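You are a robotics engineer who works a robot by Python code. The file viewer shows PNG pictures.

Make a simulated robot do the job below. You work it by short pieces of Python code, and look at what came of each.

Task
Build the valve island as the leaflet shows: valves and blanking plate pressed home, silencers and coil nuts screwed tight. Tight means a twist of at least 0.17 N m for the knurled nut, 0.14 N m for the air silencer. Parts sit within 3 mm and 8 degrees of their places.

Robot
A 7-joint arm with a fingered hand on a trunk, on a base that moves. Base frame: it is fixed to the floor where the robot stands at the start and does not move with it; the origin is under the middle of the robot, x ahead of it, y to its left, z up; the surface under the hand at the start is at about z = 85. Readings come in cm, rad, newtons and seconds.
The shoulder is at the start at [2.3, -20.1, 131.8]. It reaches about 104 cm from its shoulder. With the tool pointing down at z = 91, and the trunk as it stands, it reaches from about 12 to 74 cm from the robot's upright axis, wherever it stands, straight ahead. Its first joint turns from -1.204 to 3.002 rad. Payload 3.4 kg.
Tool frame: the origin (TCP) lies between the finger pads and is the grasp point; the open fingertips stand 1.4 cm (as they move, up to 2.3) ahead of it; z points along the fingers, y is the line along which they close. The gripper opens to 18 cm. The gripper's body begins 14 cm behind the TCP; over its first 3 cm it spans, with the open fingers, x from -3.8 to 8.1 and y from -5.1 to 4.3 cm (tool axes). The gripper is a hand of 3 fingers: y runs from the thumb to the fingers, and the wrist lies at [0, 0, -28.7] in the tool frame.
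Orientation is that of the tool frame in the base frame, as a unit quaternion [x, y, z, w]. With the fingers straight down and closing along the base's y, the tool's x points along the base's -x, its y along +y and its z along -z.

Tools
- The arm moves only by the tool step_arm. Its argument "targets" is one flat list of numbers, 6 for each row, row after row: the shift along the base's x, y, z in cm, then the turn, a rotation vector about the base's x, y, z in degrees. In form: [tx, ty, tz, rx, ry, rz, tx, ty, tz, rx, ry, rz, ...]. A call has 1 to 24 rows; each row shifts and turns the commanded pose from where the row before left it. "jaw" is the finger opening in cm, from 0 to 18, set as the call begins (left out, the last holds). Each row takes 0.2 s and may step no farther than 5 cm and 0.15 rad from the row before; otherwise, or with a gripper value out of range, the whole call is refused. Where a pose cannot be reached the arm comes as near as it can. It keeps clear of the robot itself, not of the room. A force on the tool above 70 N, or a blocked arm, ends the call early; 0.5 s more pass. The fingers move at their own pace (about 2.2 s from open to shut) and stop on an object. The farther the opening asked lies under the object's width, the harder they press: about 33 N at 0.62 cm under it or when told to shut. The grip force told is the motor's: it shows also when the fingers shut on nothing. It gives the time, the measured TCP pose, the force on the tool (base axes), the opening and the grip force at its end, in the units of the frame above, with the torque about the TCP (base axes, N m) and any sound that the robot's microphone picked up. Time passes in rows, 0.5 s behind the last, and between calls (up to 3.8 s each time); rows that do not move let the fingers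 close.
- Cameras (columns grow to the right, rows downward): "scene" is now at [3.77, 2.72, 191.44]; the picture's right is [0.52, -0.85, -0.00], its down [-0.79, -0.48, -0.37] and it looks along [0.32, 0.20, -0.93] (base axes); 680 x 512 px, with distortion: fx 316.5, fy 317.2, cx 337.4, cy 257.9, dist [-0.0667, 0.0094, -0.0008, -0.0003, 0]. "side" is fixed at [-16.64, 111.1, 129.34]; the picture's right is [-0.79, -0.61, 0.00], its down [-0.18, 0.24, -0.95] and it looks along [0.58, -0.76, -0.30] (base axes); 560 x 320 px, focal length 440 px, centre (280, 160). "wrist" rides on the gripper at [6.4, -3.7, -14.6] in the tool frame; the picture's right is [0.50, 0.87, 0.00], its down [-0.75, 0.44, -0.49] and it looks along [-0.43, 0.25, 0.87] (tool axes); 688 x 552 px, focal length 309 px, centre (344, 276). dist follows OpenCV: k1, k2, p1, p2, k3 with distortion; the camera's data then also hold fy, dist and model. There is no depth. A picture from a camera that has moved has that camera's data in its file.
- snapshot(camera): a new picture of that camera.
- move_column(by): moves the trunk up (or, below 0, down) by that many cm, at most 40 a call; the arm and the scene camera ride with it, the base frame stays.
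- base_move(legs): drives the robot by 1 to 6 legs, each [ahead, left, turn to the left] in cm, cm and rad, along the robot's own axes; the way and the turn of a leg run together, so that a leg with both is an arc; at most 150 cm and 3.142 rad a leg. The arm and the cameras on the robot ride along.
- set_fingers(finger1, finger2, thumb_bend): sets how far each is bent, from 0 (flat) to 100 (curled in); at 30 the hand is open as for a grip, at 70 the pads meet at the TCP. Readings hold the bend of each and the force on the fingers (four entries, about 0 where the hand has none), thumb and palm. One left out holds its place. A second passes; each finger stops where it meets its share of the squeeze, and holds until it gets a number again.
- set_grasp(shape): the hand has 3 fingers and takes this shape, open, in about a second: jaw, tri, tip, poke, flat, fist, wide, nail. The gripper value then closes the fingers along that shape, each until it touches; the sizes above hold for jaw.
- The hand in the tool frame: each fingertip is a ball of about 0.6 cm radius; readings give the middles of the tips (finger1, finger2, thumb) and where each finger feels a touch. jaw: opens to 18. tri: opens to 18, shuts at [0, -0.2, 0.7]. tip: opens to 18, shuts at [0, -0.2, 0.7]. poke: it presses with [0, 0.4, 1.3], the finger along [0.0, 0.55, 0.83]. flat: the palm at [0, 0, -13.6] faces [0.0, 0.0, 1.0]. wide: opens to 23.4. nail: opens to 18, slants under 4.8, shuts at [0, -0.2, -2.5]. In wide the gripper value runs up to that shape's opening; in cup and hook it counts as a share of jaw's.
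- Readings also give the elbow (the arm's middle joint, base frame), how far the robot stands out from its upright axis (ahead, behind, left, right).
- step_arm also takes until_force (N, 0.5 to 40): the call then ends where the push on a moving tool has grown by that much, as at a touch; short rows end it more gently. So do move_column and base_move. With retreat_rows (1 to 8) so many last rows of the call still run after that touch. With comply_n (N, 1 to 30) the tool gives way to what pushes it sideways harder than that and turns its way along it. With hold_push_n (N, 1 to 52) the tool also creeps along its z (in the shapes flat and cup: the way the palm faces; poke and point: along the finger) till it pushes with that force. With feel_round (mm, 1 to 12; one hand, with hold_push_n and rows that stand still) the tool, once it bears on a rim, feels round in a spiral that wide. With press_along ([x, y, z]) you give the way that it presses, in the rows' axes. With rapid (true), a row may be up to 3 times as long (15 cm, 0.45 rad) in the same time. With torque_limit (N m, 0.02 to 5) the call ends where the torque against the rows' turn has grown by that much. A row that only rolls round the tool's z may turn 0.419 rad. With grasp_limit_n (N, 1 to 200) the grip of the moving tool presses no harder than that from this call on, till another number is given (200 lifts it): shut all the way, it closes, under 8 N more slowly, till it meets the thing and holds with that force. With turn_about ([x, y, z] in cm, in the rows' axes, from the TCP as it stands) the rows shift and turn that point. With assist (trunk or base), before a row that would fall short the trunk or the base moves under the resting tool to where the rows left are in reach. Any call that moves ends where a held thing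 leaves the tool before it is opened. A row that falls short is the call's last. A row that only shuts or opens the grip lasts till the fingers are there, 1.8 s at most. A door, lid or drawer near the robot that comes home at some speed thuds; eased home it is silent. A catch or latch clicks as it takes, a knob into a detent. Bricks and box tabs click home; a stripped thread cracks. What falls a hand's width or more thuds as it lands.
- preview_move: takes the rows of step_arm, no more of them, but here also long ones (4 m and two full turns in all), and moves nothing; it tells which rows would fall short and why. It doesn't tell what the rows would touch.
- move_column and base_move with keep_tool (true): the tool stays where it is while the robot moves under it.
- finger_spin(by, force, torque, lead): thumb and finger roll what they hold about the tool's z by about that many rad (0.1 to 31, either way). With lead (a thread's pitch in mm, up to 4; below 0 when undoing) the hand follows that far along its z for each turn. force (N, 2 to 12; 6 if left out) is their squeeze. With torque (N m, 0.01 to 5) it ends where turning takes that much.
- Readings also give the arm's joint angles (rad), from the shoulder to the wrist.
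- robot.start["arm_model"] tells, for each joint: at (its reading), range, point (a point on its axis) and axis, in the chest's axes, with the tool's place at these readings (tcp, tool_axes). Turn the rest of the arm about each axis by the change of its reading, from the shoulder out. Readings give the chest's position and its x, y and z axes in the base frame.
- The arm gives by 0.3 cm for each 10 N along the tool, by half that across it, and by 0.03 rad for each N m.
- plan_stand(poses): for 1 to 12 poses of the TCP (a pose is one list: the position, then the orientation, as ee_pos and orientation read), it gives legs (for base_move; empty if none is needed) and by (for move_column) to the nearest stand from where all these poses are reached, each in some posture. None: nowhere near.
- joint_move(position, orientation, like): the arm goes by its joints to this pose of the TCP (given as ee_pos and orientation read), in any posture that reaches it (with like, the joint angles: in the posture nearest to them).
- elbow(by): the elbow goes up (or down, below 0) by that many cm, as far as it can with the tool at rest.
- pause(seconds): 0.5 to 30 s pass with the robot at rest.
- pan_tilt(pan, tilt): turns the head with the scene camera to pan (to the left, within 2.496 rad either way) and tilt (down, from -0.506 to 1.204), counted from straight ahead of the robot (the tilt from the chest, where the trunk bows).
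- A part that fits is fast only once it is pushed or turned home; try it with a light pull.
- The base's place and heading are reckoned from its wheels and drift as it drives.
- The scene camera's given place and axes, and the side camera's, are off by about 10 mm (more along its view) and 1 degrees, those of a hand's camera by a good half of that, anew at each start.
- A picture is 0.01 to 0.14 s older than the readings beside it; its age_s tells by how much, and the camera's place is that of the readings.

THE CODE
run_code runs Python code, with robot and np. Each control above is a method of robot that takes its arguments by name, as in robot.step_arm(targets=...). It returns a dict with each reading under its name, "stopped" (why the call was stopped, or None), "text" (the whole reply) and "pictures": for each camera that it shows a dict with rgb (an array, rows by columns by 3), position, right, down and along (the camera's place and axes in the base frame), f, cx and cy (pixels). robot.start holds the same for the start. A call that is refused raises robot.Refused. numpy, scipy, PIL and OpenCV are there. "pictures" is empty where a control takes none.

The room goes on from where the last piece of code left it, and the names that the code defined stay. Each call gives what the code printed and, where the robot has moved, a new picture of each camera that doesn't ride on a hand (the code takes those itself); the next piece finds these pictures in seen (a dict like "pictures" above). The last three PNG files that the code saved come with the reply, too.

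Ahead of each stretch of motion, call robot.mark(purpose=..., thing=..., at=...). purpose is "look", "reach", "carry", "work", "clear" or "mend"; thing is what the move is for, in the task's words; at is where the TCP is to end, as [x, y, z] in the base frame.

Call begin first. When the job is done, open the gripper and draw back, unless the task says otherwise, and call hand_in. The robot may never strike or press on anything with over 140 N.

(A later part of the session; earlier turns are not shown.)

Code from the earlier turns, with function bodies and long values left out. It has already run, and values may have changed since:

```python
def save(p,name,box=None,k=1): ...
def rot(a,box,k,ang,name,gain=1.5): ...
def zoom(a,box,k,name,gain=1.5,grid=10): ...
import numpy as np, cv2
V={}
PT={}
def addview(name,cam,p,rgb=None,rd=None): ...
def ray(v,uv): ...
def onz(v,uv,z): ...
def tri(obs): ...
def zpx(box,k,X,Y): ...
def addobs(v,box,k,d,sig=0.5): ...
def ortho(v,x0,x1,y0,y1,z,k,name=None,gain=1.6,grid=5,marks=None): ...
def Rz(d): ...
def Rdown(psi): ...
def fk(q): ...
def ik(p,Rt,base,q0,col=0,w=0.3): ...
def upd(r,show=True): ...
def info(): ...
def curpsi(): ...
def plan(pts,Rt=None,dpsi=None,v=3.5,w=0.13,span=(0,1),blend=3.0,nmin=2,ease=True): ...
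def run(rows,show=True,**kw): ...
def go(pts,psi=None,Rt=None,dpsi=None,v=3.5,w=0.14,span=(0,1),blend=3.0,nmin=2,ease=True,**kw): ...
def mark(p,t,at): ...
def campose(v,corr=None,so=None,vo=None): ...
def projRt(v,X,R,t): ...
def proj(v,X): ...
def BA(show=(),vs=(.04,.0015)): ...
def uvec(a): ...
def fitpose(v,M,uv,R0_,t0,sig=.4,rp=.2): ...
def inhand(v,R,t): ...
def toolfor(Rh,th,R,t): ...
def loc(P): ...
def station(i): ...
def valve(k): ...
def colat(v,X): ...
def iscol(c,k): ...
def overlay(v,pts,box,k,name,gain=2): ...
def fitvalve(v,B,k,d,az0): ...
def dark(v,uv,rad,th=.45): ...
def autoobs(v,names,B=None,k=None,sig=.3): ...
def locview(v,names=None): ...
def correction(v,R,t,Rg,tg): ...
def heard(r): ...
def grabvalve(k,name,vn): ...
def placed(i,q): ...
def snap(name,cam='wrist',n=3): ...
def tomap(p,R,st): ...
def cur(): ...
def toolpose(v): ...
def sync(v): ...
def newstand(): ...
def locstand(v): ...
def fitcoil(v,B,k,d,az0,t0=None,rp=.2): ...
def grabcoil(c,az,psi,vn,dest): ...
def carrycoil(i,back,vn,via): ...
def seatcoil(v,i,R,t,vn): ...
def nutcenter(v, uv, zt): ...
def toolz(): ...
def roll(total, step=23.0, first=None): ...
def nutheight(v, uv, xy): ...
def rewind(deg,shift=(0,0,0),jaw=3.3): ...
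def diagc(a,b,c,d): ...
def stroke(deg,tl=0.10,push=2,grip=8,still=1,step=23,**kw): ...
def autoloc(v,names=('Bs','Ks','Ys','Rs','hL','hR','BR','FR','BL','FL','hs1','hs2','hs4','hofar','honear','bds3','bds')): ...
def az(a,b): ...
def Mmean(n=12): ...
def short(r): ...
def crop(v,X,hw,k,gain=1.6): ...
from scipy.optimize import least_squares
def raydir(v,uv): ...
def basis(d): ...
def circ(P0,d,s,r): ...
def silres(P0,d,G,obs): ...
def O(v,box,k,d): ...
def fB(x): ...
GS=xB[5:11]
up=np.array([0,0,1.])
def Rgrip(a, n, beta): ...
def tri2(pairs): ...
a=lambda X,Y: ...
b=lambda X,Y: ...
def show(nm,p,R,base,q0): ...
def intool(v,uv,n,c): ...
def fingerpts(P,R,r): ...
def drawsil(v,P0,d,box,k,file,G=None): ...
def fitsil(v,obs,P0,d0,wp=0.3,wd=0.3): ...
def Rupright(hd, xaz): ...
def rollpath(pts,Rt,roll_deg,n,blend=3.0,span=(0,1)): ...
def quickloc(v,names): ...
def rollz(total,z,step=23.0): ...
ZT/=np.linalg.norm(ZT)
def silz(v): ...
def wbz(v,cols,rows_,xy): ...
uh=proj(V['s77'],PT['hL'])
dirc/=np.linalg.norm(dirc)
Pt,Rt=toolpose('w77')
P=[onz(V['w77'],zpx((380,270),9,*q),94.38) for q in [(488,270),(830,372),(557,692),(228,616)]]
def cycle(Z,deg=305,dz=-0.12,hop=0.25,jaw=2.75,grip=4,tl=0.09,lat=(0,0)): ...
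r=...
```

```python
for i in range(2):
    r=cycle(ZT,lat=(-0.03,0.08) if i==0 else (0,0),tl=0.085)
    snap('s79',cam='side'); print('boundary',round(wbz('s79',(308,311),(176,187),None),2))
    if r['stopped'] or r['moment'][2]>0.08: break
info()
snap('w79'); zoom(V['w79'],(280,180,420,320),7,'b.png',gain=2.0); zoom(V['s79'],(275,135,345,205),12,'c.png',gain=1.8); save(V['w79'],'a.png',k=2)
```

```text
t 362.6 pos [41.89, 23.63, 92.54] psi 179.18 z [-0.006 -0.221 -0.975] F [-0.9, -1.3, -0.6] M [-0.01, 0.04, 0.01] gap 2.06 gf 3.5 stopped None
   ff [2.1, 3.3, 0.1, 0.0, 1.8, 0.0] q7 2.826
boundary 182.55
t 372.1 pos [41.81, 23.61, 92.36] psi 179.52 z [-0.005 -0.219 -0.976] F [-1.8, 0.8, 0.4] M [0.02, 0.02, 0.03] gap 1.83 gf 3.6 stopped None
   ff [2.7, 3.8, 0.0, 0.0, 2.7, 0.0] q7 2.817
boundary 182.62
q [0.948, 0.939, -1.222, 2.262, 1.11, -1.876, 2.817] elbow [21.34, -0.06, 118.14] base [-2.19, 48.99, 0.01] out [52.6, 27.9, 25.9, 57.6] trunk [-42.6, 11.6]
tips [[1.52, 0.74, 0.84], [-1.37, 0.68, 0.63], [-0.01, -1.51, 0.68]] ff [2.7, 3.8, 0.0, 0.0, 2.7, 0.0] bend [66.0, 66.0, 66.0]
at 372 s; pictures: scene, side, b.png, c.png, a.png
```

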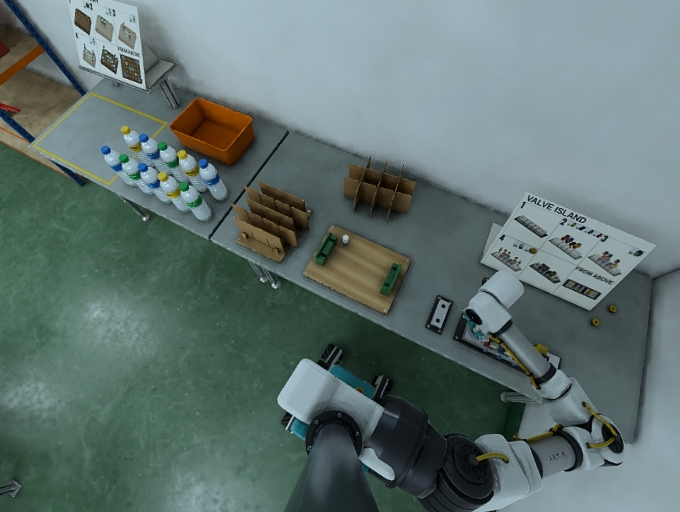

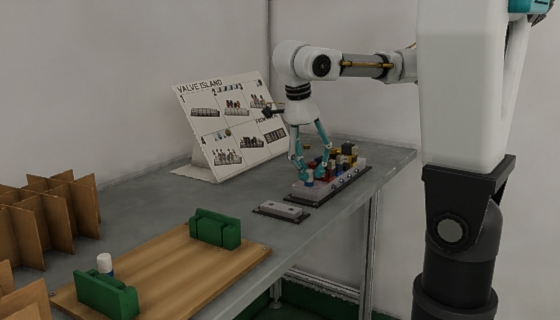

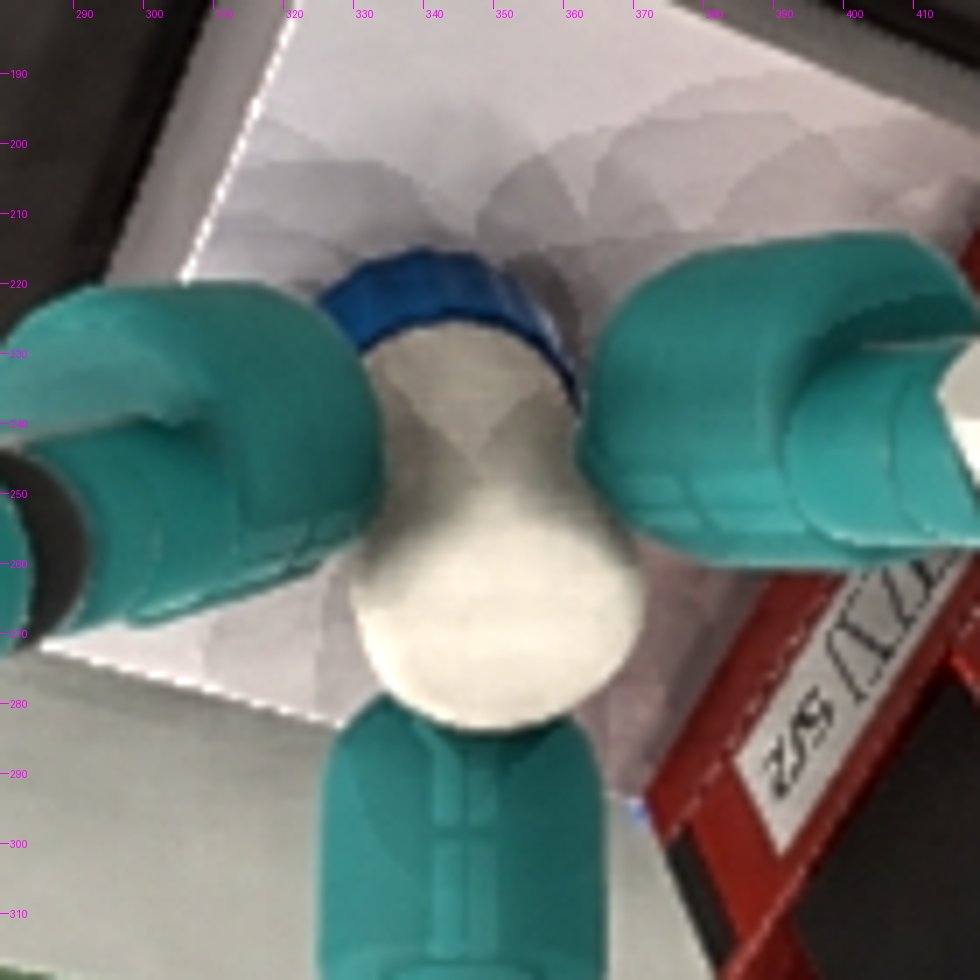

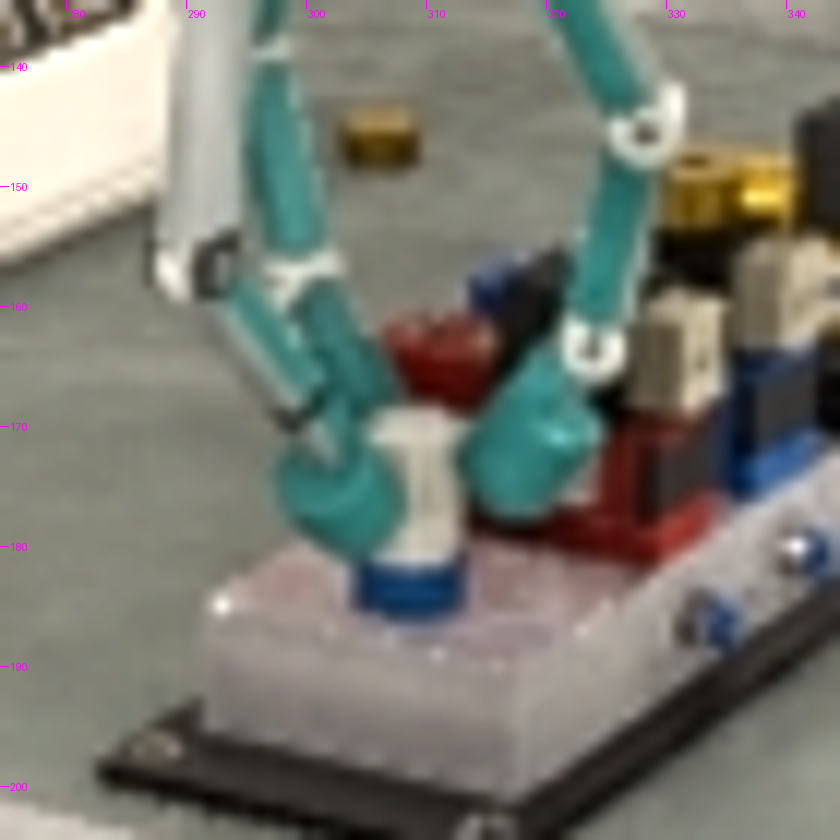

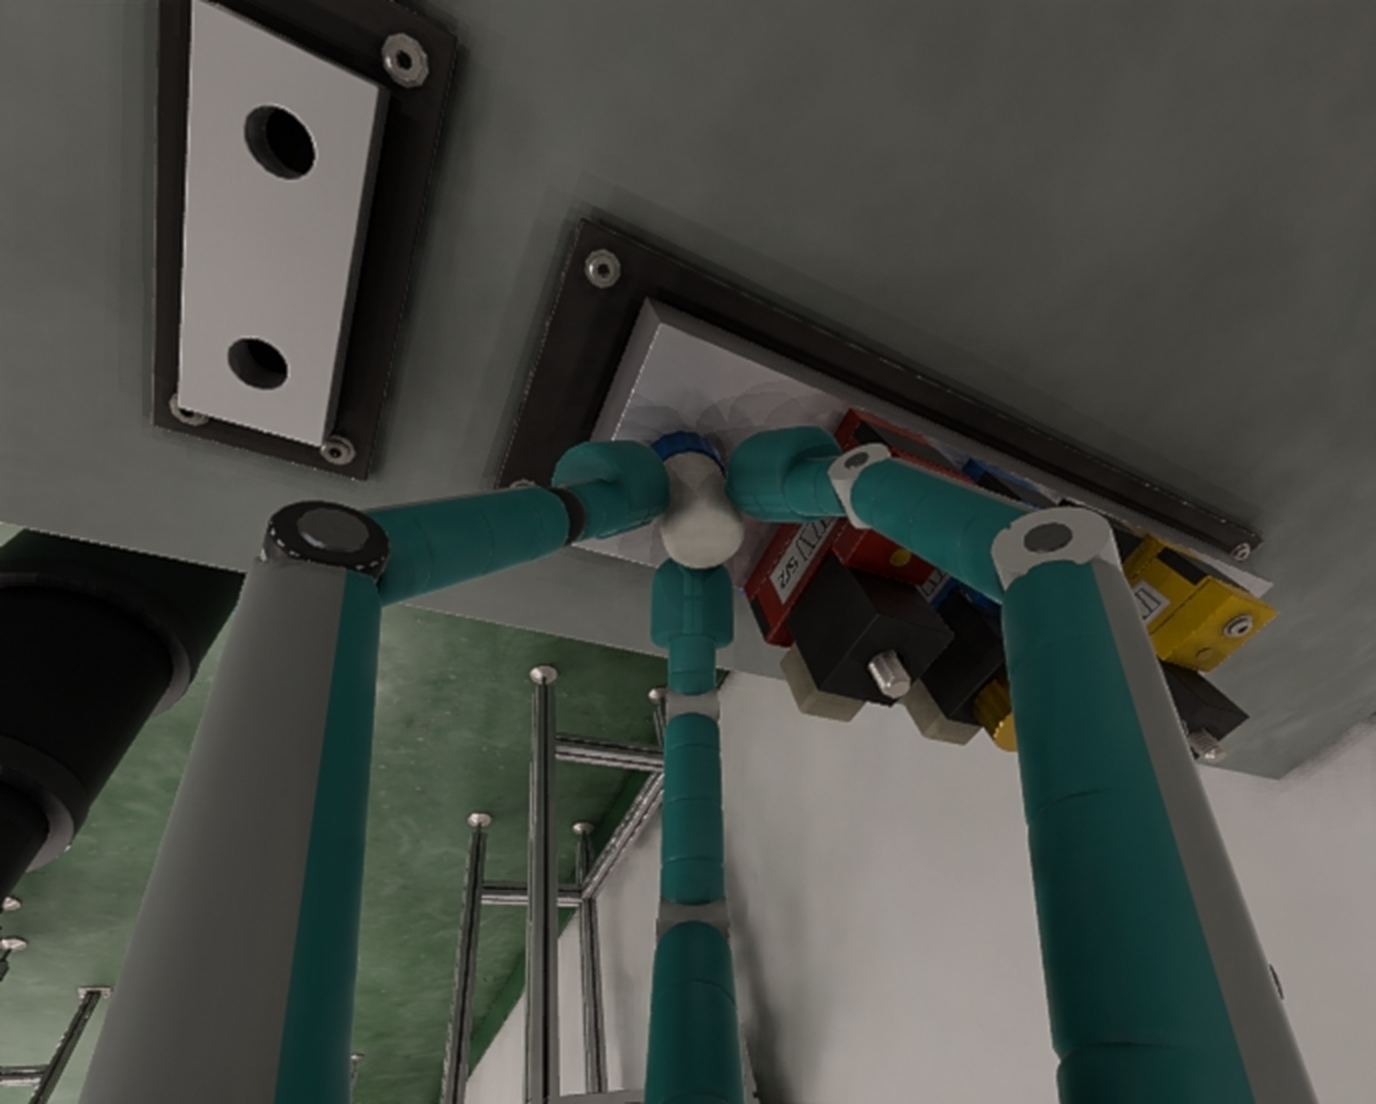

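```python
autoobs('w79',{'hs1':(404,60),'hs3':(337,452),'BL':(603,269),'hofar':(280,141),'honear':(258,363),'Ys':(1242,626),'BR':(1243,551)})
locview('w79'); Pt,Rt=toolpose('w79'); print(Pt,Rt[:,2], Pt+0.7*Rt[:,2])
ob=O('w79',(280,180),7,{'w':[(353,600),(643,585)],'wb':[(375,347),(410,328),(450,322),(500,332),(545,368)],'cb':[(350,268),(420,248),(490,258)],'top':[(372,665),(425,715),(495,732),(570,712),(630,650)]})
res=fitsil('w79',ob,PT['hL'].copy(),up.copy(),wp=0.15,wd=0.02)
zoom(V['w79'],(380,270,490,365),9,'a.png',gain=3)
```

```text
[('hs1', [-0.0, 0.2]), ('hs3', [-1.0, 0.4]), ('BL', [0.2, 0.6]), ('hofar', [-0.2, 0.7]), ('honear', [-0.0, 0.5]), ('Ys', [0.3, 1.9]), ('BR', [-2.3, -1.6])]
view off [-0.083  0.176  0.005 -0.001  0.     0.002] [('hs1', 1.0), ('hs3', 1.7), ('BL', 1.6), ('hofar', 0.7), ('honear', 0.6), ('Ys', 1.0), ('BR', 3.2)]
[42.005 23.425 92.416] [-0.002 -0.224 -0.975] [42.003 23.268 91.733]
res [-0.7 -0.7 -0.1  0.3  0.2 -0.  -0.6  0.  -0.2  0.2  0.4 -0.6 -0.   0.3  0.4]
shoulder [41.96 23.11 88.31] axis [-0.026 -0.007  1.   ] | in tool [-0.05 -0.61  4.07] [-0.024  0.231 -0.973]
at 372 s; pictures: a.png
```

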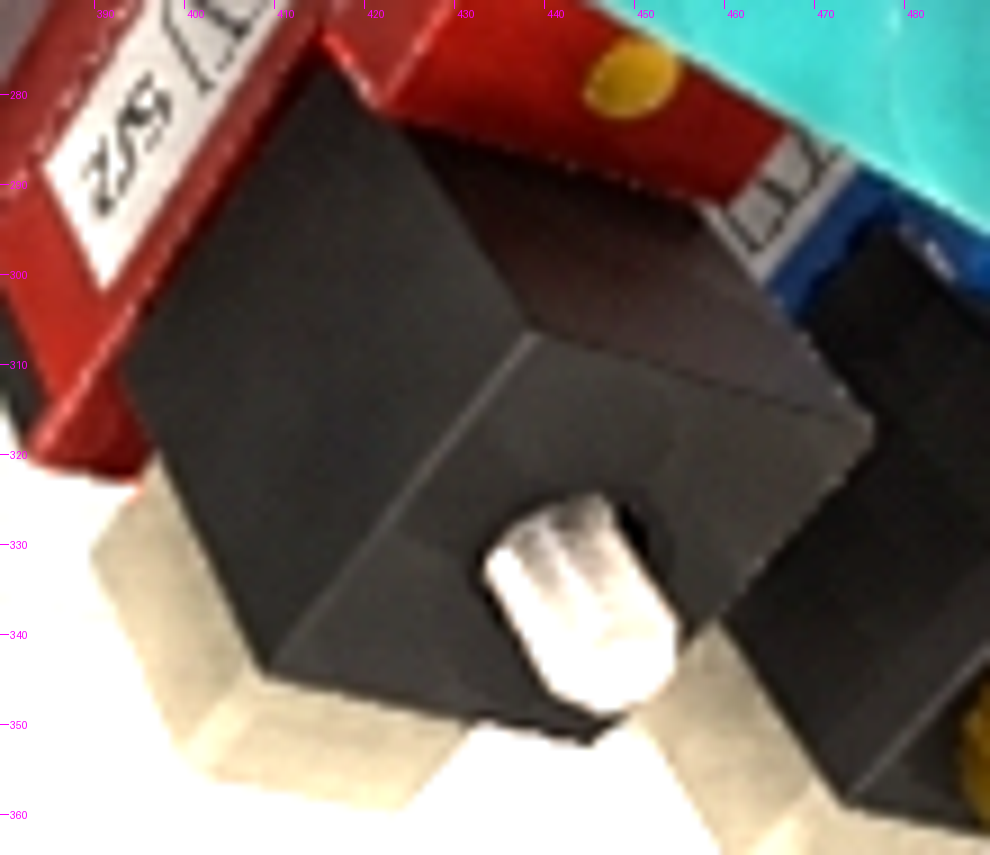

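```python
rows=[[0,0,0,0,0,0],[0,0,0.3,0,0,0]]+rollz(-139,ZT)+[[-0.02,-0.09,-0.1,4.3,0,0],[-0.02,-0.1,-0.1,5.0,0,0],[-0.01,-0.09,-0.1,3.5,0,0]]
r=run(rows,jaw=2.75); info(); heard(r)
snap('w80'); zoom(V['w80'],(280,180,420,320),7,'b.png',gain=2.0); save(V['w80'],'a.png',k=2)
ff=r['finger forces']; assert max(ff)<1.0
r=run([[0,0,0,0,0,0]]*3,jaw=0,grasp_limit_n=16); info(); print(r['touch'])
```

```text
t 376.4 pos [41.9, 23.38, 92.38] psi -41.84 z [ 0.003  0.003 -1.   ] F [0.2, 1.0, -0.1] M [0.03, 0.02, 0.03] gap 2.88 gf 0.0 stopped None
q [1.103, 1.129, -1.361, 2.274, 1.271, -1.529, 0.298] elbow [17.96, -4.25, 124.0] base [-2.19, 48.99, 0.01] out [50.9, 27.9, 25.9, 61.4] trunk [-42.6, 11.6]
tips [[1.65, 0.99, 0.77], [-1.76, 1.05, 0.63], [0.04, -2.05, 0.61]] ff [0.1, 0.0, 0.0, 0.1, 0.0, 0.0] bend [64.0, 64.0, 63.0]
t 378.0 pos [41.88, 23.25, 92.43] psi -41.84 z [ 0.003  0.003 -1.   ] F [0.6, -0.8, 0.2] M [0.01, 0.0, 0.0] gap 1.86 gf 16.0 stopped None
q [1.101, 1.133, -1.361, 2.276, 1.269, -1.527, 0.298] elbow [17.82, -4.4, 123.93] base [-2.19, 48.99, 0.01] out [50.5, 27.9, 25.9, 61.5] trunk [-42.6, 11.6]
tips [[1.28, 0.71, 0.7], [-1.24, 0.68, 0.81], [-0.07, -1.3, 0.6]] ff [14.3, 14.9, 0.0, 0.0, 14.8, 0.0] bend [66.0, 67.0, 66.0]
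[[1.06, 0.6, 0.77], [-0.82, 0.65, 0.69], [0.16, -0.93, 0.63]]
at 378 s; pictures: scene, side, b.png, a.png
```

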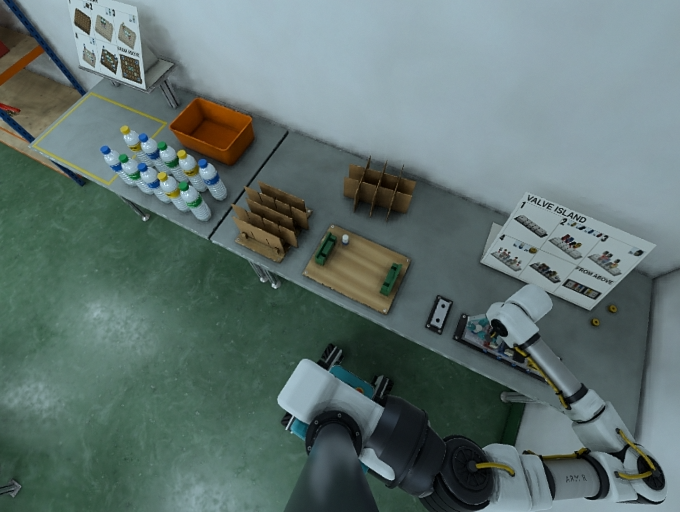

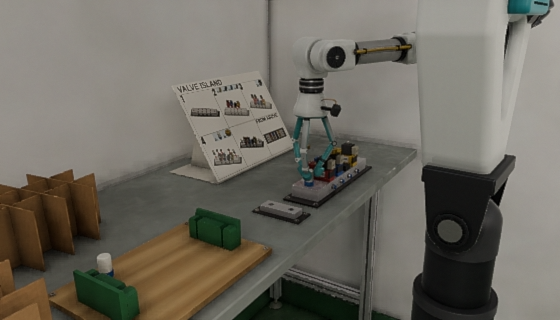

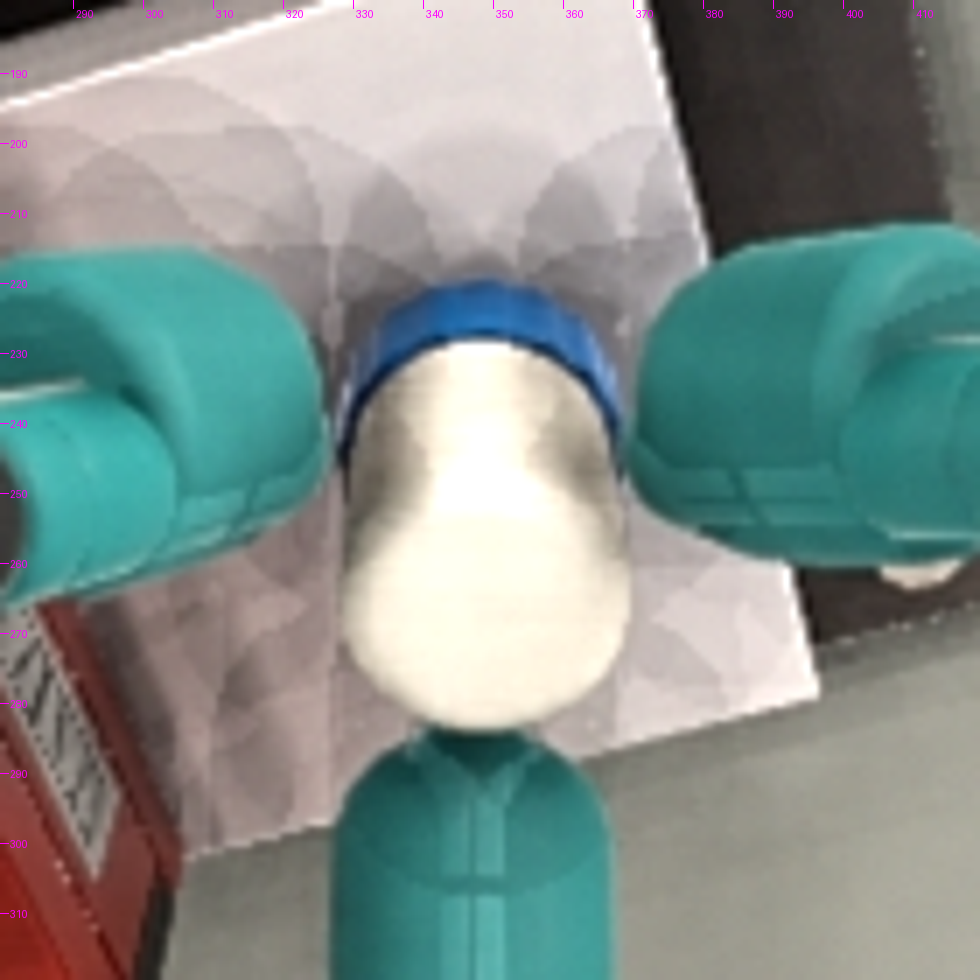

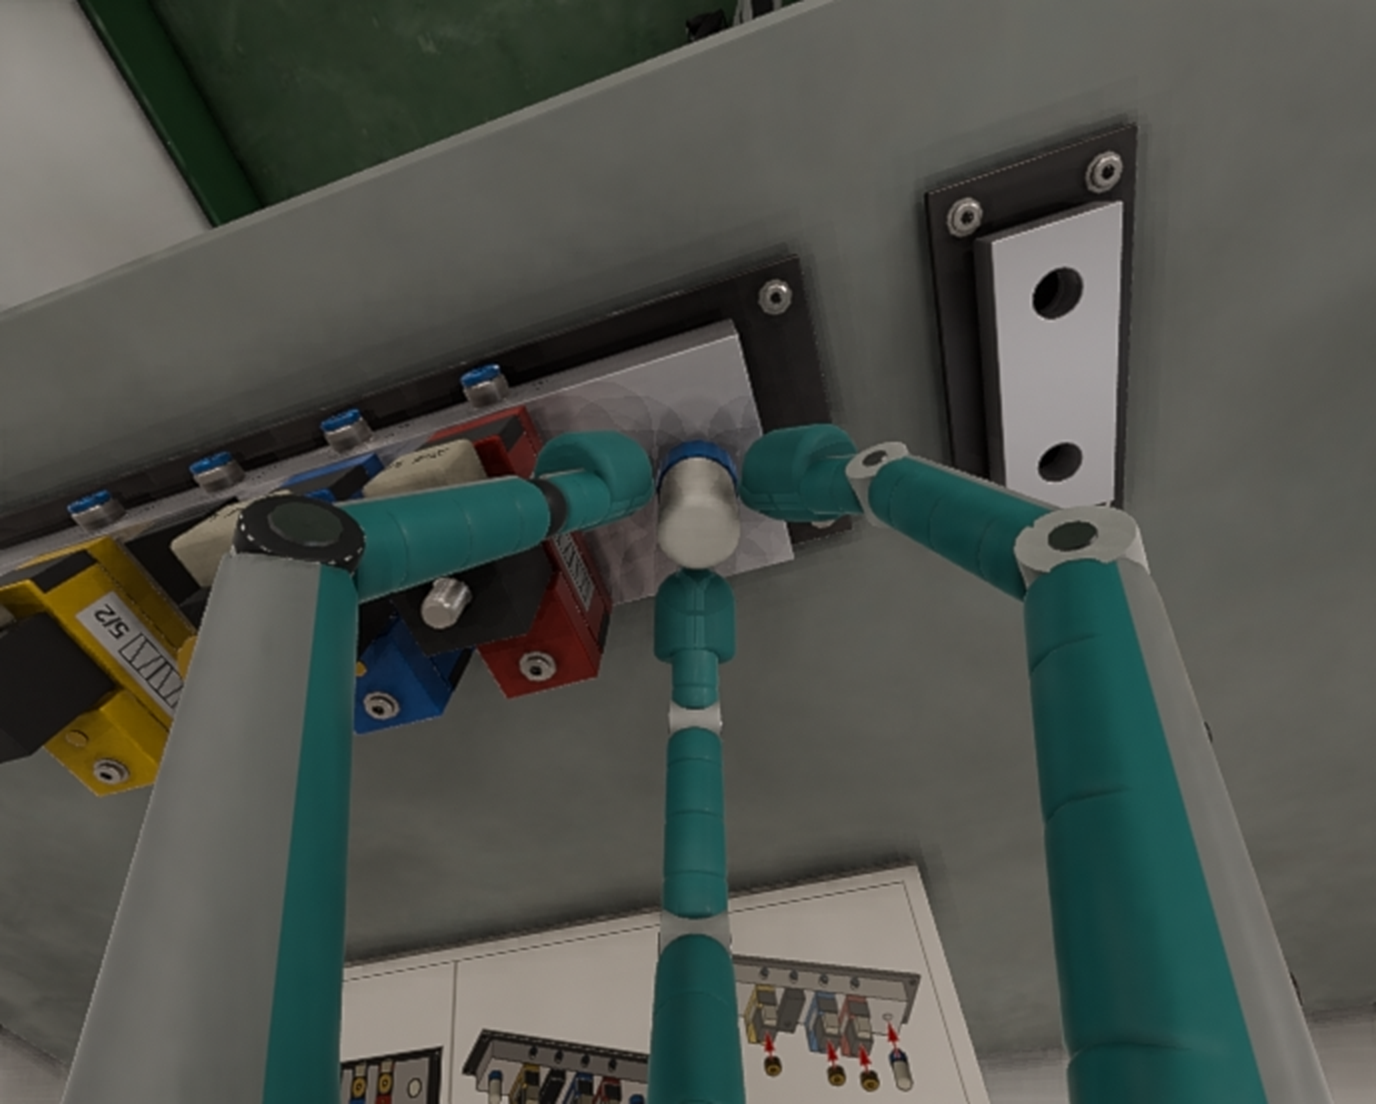

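```python
r=run([[0,0,0,0,0,-4.2]]*12,torque_limit=0.185); info(); print(r['touch']); heard(r)
snap('w81'); zoom(V['w81'],(280,180,420,320),7,'b.png',gain=2.0); save(V['w81'],'a.png',k=2)
```

```text
t 380.8 pos [41.89, 23.31, 92.38] psi -71.61 z [ 0.005  0.011 -1.   ] F [-0.1, -2.2, 0.2] M [-0.02, -0.05, 0.21] gap 1.85 gf 16.3 stopped stopped in row 8: the torque grew by the amount asked; the commanded pose is now the measured one
q [1.059, 1.131, -1.316, 2.276, 1.264, -1.539, 0.812] elbow [17.58, -4.11, 123.29] base [-2.18, 48.99, 0.01] out [49.3, 28.0, 25.9, 61.6] trunk [-42.7, 11.6]
tips [[1.42, 0.61, 0.73], [-1.29, 0.77, 0.61], [-0.02, -1.24, 0.56]] ff [17.6, 15.5, 0.0, 0.0, 14.8, 0.0] bend [66.0, 67.0, 66.0]
[[1.13, 0.51, 0.68], [-0.76, 0.65, 0.69], [-0.01, -0.87, 0.64]]
at 381 s; pictures: scene, side, b.png, a.png
```

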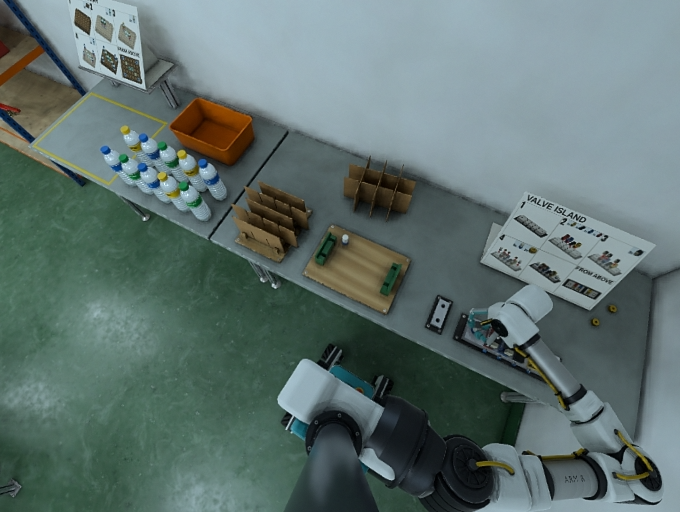

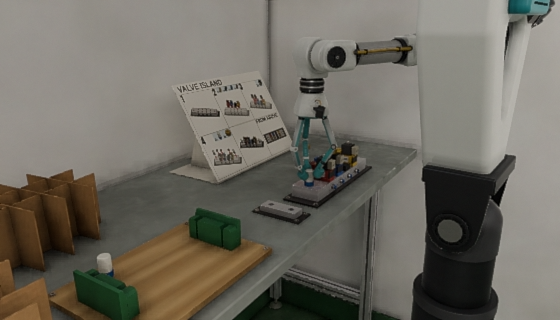

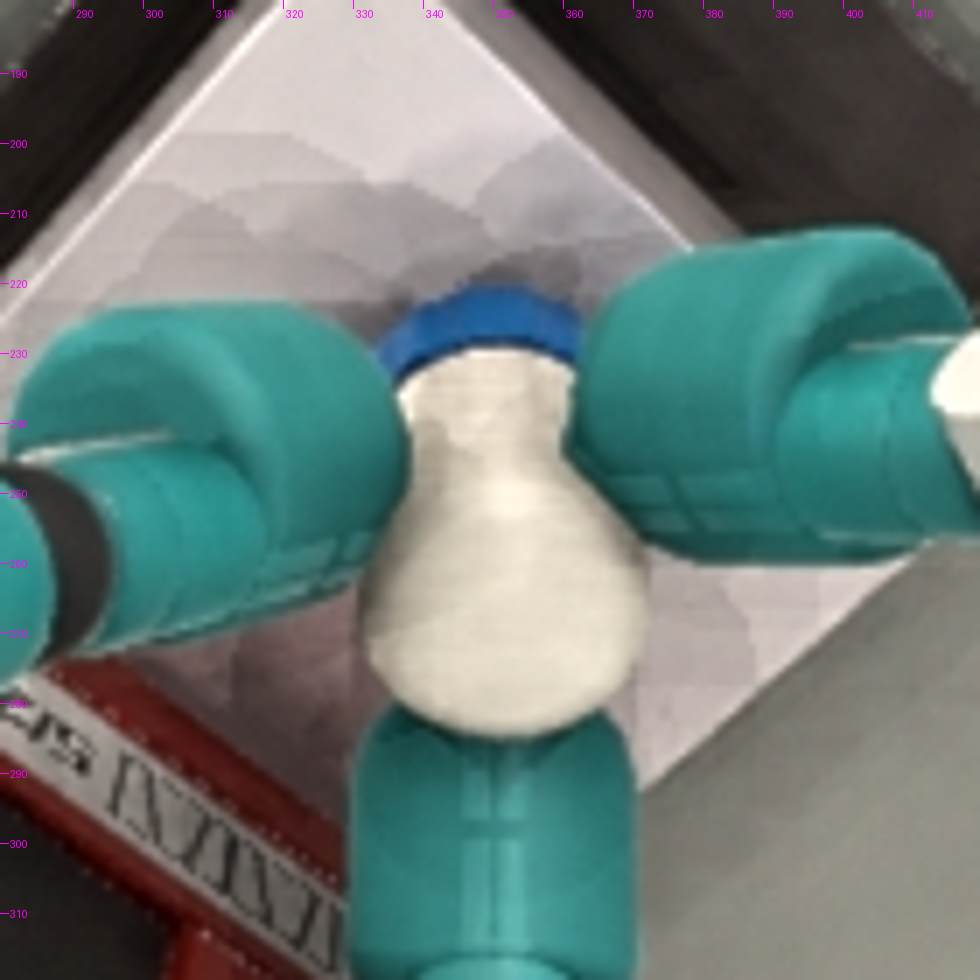

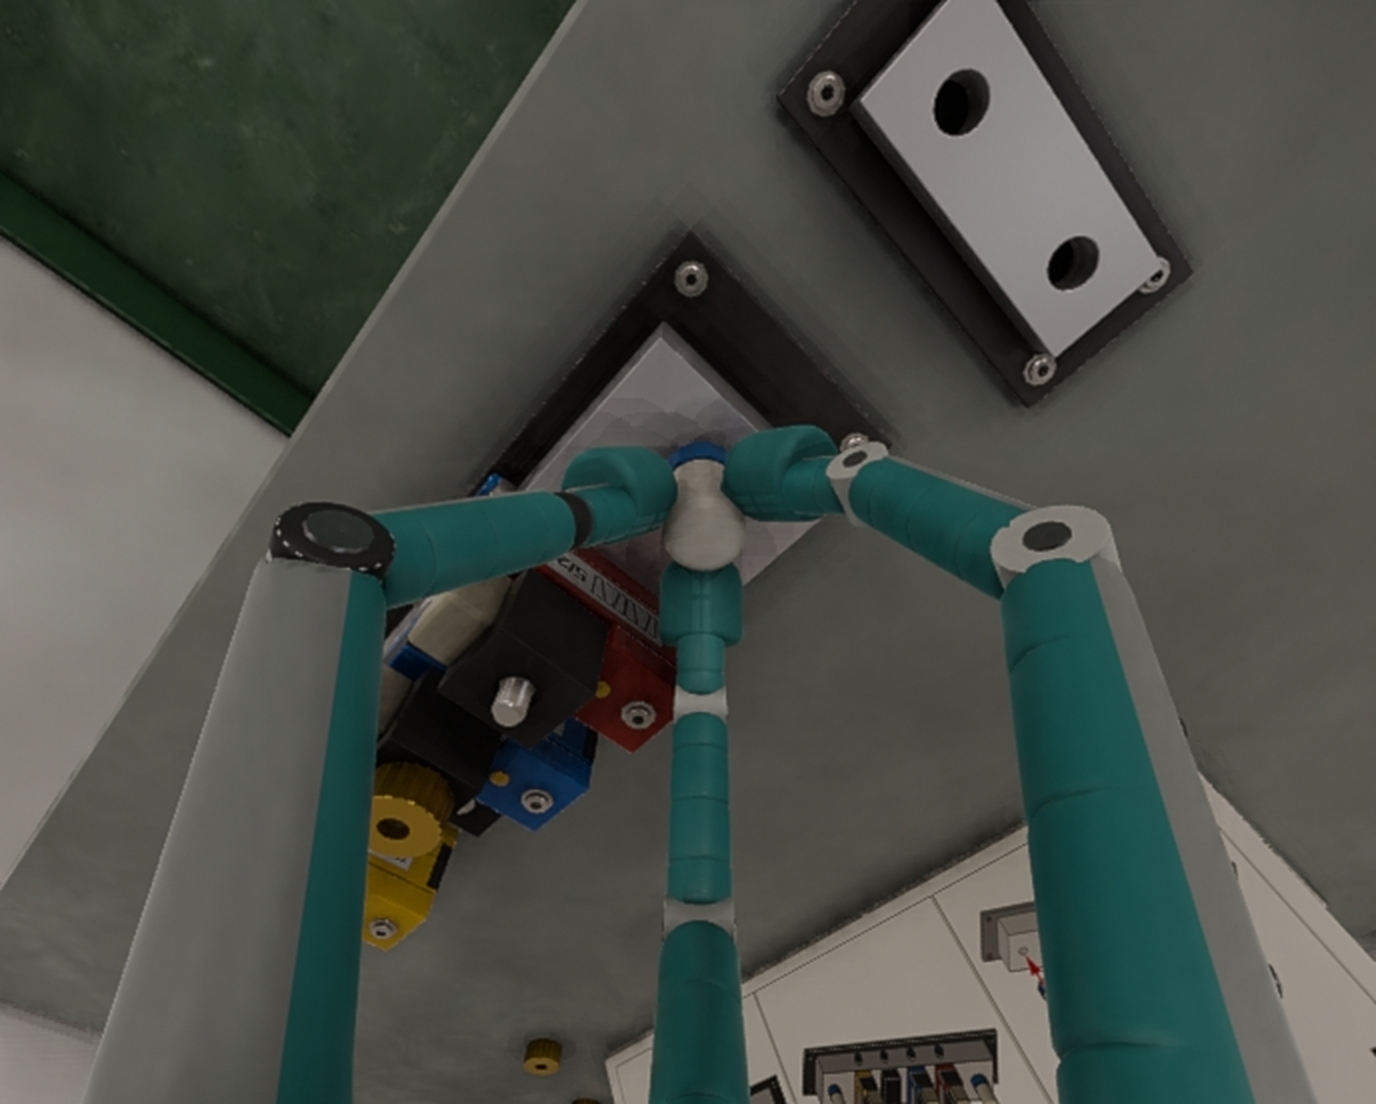

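```python
obsA=O('w2',(425,405),10,{'w':[(275,470),(320,620),(495,430),(545,560)],'c':[(213,300),(230,370),(440,250),(465,310)],'wb':[(270,335),(340,303),(410,303),(455,335)],'top':[(350,675),(430,700),(520,675),(560,620)]})
obsA+=O('w11',(445,430),10,{'w':[(230,430),(280,580),(440,390),(495,550)],'c':[(175,290),(200,360),(375,235),(405,305)],'wb':[(230,340),(290,310),(360,308),(400,330)],'top':[(320,655),(390,677),(470,655),(506,600)]})
s=least_squares(lambda x:silres(x,up,GS,obsA),np.array([47.85,76.7,86.9]),loss='soft_l1',f_scale=0.5); print(s.x,np.round(s.fun,1))
P0A=s.x.copy()
p,R=cur(); print(p)
hov=np.r_[P0A[:2],P0A[2]+4.0+3.6]
rows=np.r_[[[0,0,0,0,0,0]],plan([p+[0,0.3,5],[44,50,99.5],hov+[-0.3,-4,3.0],hov],Rt=Rdown(30),dpsi=101,v=3.9,w=0.14,span=(0.05,0.95),blend=4)]
print(len(rows)); print(np.round(rows,2))
print(robot.preview_move(targets=[float(x) for x in np.ravel(rows[:24])])['text'])
```

```text
[47.796 76.974 86.91 ] [ 0.2  0.2  0.   0.2 -0.   0.3 -0.2  0.   0.6  0.6  0.6 -0.2  0.3  0.3  0.1  0.5  0.1  0.1  0.9  0.3 -0.2 -0.3 -0.3 -0.2  0.2  0.2  0.2 -0.1  0.1  0.5  0.3
  0.4]
[41.849 22.907 92.38 ]
19
[[ 0.    0.    0.    0.    0.    0.  ]
 [ 0.    0.08  1.33  0.    0.    0.  ]
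 [ 0.05  0.8   2.8  -0.02  0.01  2.65]
 [ 0.27  3.39  1.18 -0.05  0.02  7.04]
 [ 0.29  3.65  0.29 -0.05  0.01  7.04]
 [ 0.29  3.65  0.29 -0.05  0.01  7.04]
 [ 0.29  3.65  0.29 -0.05 -0.    7.04]
 [ 0.29  3.65  0.29 -0.05 -0.01  7.04]
 [ 0.29  3.65  0.29 -0.05 -0.01  7.04]
 [ 0.34  3.65  0.19 -0.04 -0.02  7.04]
 [ 0.45  3.64 -0.08 -0.04 -0.02  7.04]
 [ 0.54  3.62 -0.3  -0.04 -0.03  7.04]
 [ 0.55  3.62 -0.31 -0.04 -0.03  7.04]
 [ 0.55  3.62 -0.31 -0.03 -0.04  7.04]
 [ 0.55  3.62 -0.31 -0.03 -0.04  7.04]
 [ 0.54  3.61 -0.39 -0.02 -0.04  7.04]
 [ 0.43  3.44 -1.14 -0.02 -0.05  7.04]
 [ 0.16  1.95 -1.38 -0.   -0.01  0.83]
 [ 0.06  0.79 -0.59  0.    0.    0.  ]]
every row is in reach
fingertips at the last pose, as now bent (base frame): [[46.3, 77.2, 93.9], [48.4, 78.6, 93.9], [48.4, 76.3, 94.0]]
at 381 s; pictures: scene, side
```

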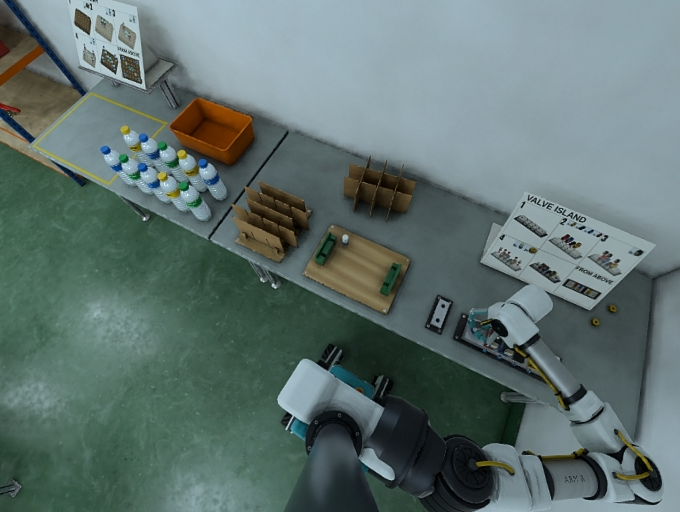

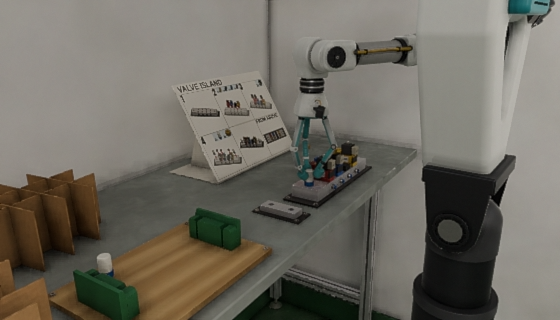

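```python
mark('clear','air silencer',[41.9,23.4,94.6])
r=run([[0,0,0,0,0,0],[0,0,0.8,0,0,0],[0,0.05,1.4,0,0,0]],jaw=3.9); heard(r)
mark('reach','air silencer',[47.7,77.3,91.1])
p,R=cur()
rows=plan([p+[0,1,3],[44,50,99.0],hov+[-0.3,-4,2.6],hov],Rt=Rdown(30),dpsi=101,v=3.9,w=0.14,span=(0.02,0.95),blend=4)
r=run(rows); info(); heard(r)
snap('w82'); save(V['w82'],'a.png',k=2); zoom(V['w82'],(280,170,420,310),7,'b.png',gain=2.0)
```

```text
t 382.7 pos [41.87, 23.37, 94.61] psi -72.02 z [-0.    0.01 -1.  ] F [-0.2, 1.0, -0.1] M [0.02, -0.01, 0.05] gap 3.84 gf 0.1 stopped None
t 386.8 pos [47.58, 77.55, 94.7] psi 30.38 z [-0.001  0.002 -1.   ] F [0.3, 0.2, 0.5] M [-0.03, -0.02, -0.03] gap 3.84 gf 0.0 stopped None
q [1.34, -0.264, -1.532, 1.244, 1.316, -1.59, -0.588] elbow [35.73, 42.6, 123.15] base [-2.19, 48.99, 0.01] out [54.6, 27.5, 34.6, 27.3] trunk [-42.7, 11.6]
tips [[2.24, 1.28, 0.74], [-2.2, 1.35, 0.71], [-0.01, -2.6, 0.66]] ff [0.1, 0.0, 0.0, 0.0, 0.0, 0.1] bend [61.0, 61.0, 62.0]
at 387 s; pictures: scene, side, a.png, b.png
```

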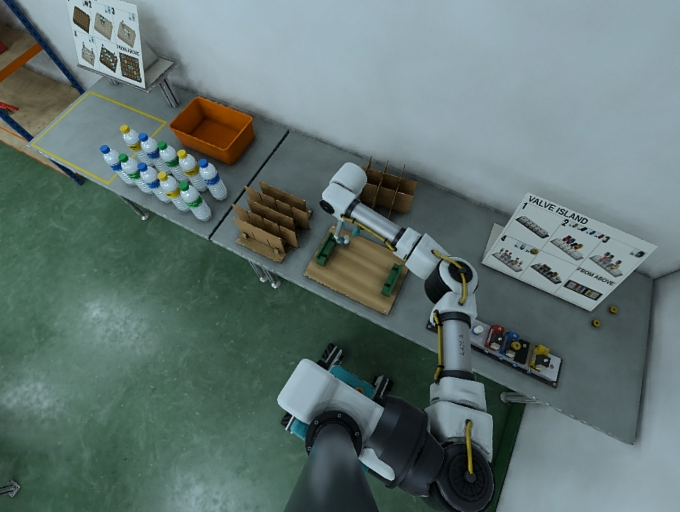

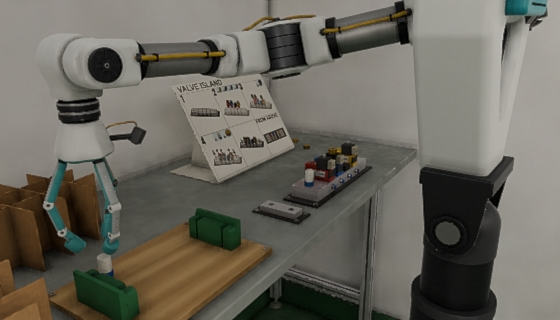

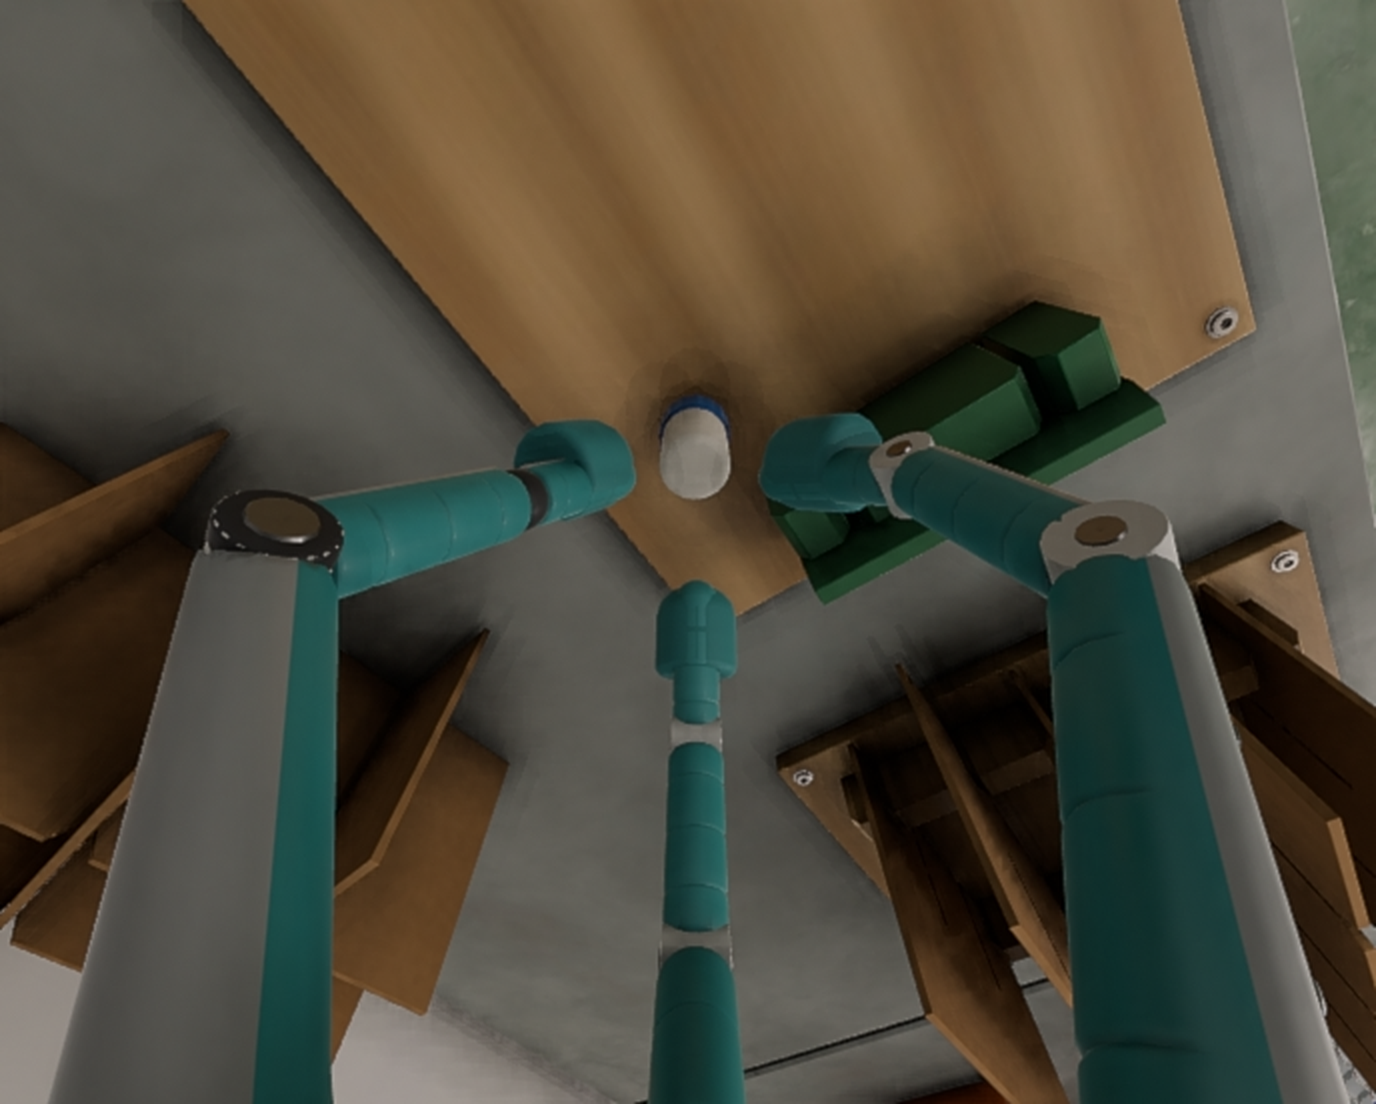

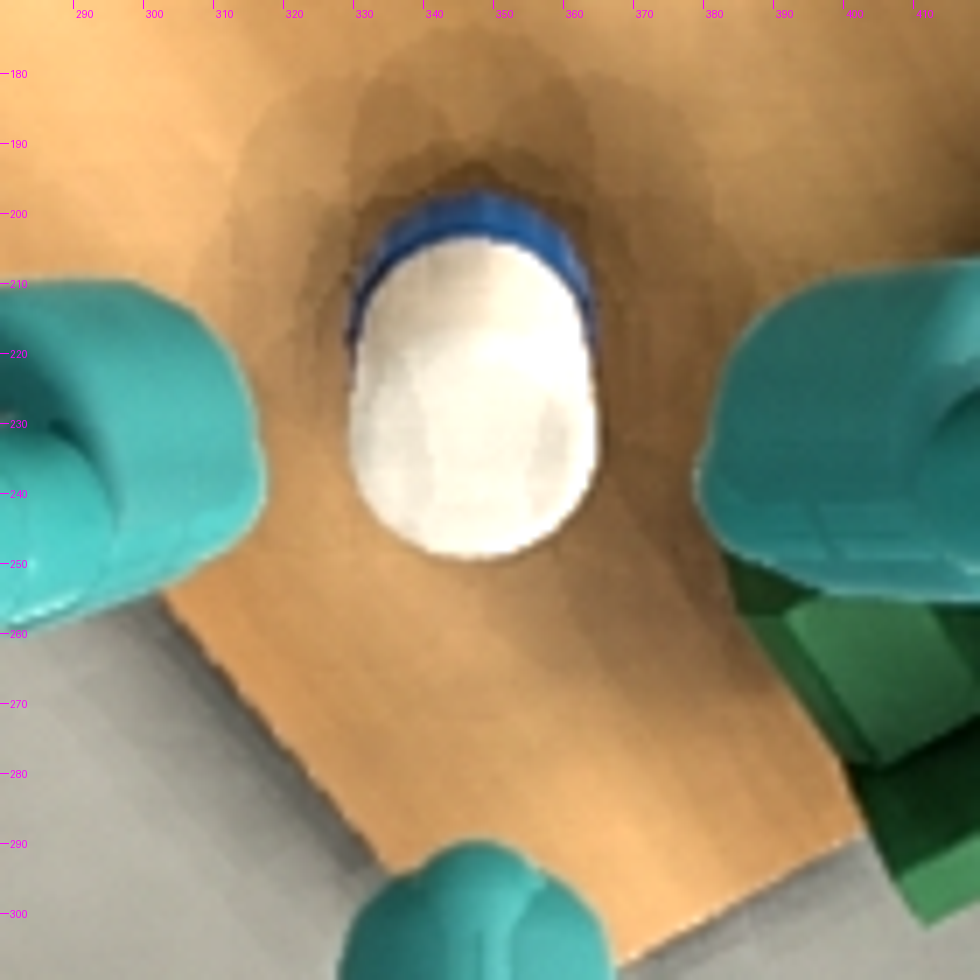

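```python
Pt,Rt=toolpose('w82'); print(Pt,Rt[:,2])
ob=O('w82',(280,170),7,{'w':[(354,370),(349,440),(592,370),(599,440)],'wb':[(375,295),(420,252),(475,238),(530,252),(572,298)],'cb':[(395,222),(475,190),(555,222)],'top':[(362,495),(410,545),(472,561),(535,545),(588,495)]})
s=least_squares(lambda x:np.r_[silres(x,up,GS,ob),(x[2]-86.91)/0.1*0.5],P0A,loss='soft_l1',f_scale=0.5); print(s.x,np.round(s.fun,1))
PA=s.x.copy(); print('in tool',Rt.T@(PA+[0,0,3.4]-Pt))
print('block corner',onz(V['w82'],zpx((280,170),7,787,617),90.55), onz(V['w82'],zpx((280,170),7,925,925),91.45))
```

```text
[47.757 76.978 94.466] [-0.002  0.002 -1.   ]
[47.611 76.628 87.003] [ 0.3 -0.2  0.2 -0.3 -0.   0.   0.2  0.2 -0.2 -0.2  0.4  0.2  0.5  0.2  0.   0.   0.8  0.5]
in tool [ 0.298 -0.242  4.063]
block corner [45.958 79.574 90.55 ] [46.129 82.701 91.45 ]
at 387 s; pictures: none, as the robot has not moved
```

```python
d=np.array([47.62,76.65,91.2])-Pt; print(d)
rows=[[d[0]*.5,d[1]*.5,-0.7,0,0,0],[d[0]*.5,d[1]*.5,-1.1,0,0,0],[0,0,-0.9,0,0,0],[0,0,d[2]+2.7,0,0,0]]
r=run(rows,jaw=3.3); info(); heard(r)
snap('w83'); zoom(V['w83'],(280,190,420,330),7,'b.png',gain=1.6)
snap('s83',cam='side'); zoom(V['s83'],(60,215,150,290),10,'c.png',gain=1.8)
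```

```text
[-0.137 -0.328 -3.266]
t 388.7 pos [47.66, 77.1, 91.33] psi 30.38 z [ 0.001  0.002 -1.   ] F [-0.5, 0.1, -0.6] M [-0.03, 0.02, -0.01] gap 3.21 gf 0.2 stopped None
q [1.304, -0.257, -1.581, 1.229, 1.293, -1.536, -0.597] elbow [35.03, 42.07, 122.35] base [-2.19, 48.99, 0.01] out [54.5, 27.6, 34.0, 27.3] trunk [-42.7, 11.6]
tips [[2.01, 1.05, 0.74], [-2.04, 1.13, 0.79], [0.02, -2.35, 0.81]] ff [0.0, 0.0, 0.0, 0.0, 0.1, 0.1] bend [63.0, 63.0, 63.0]
at 389 s; pictures: scene, side, b.png, c.png
```

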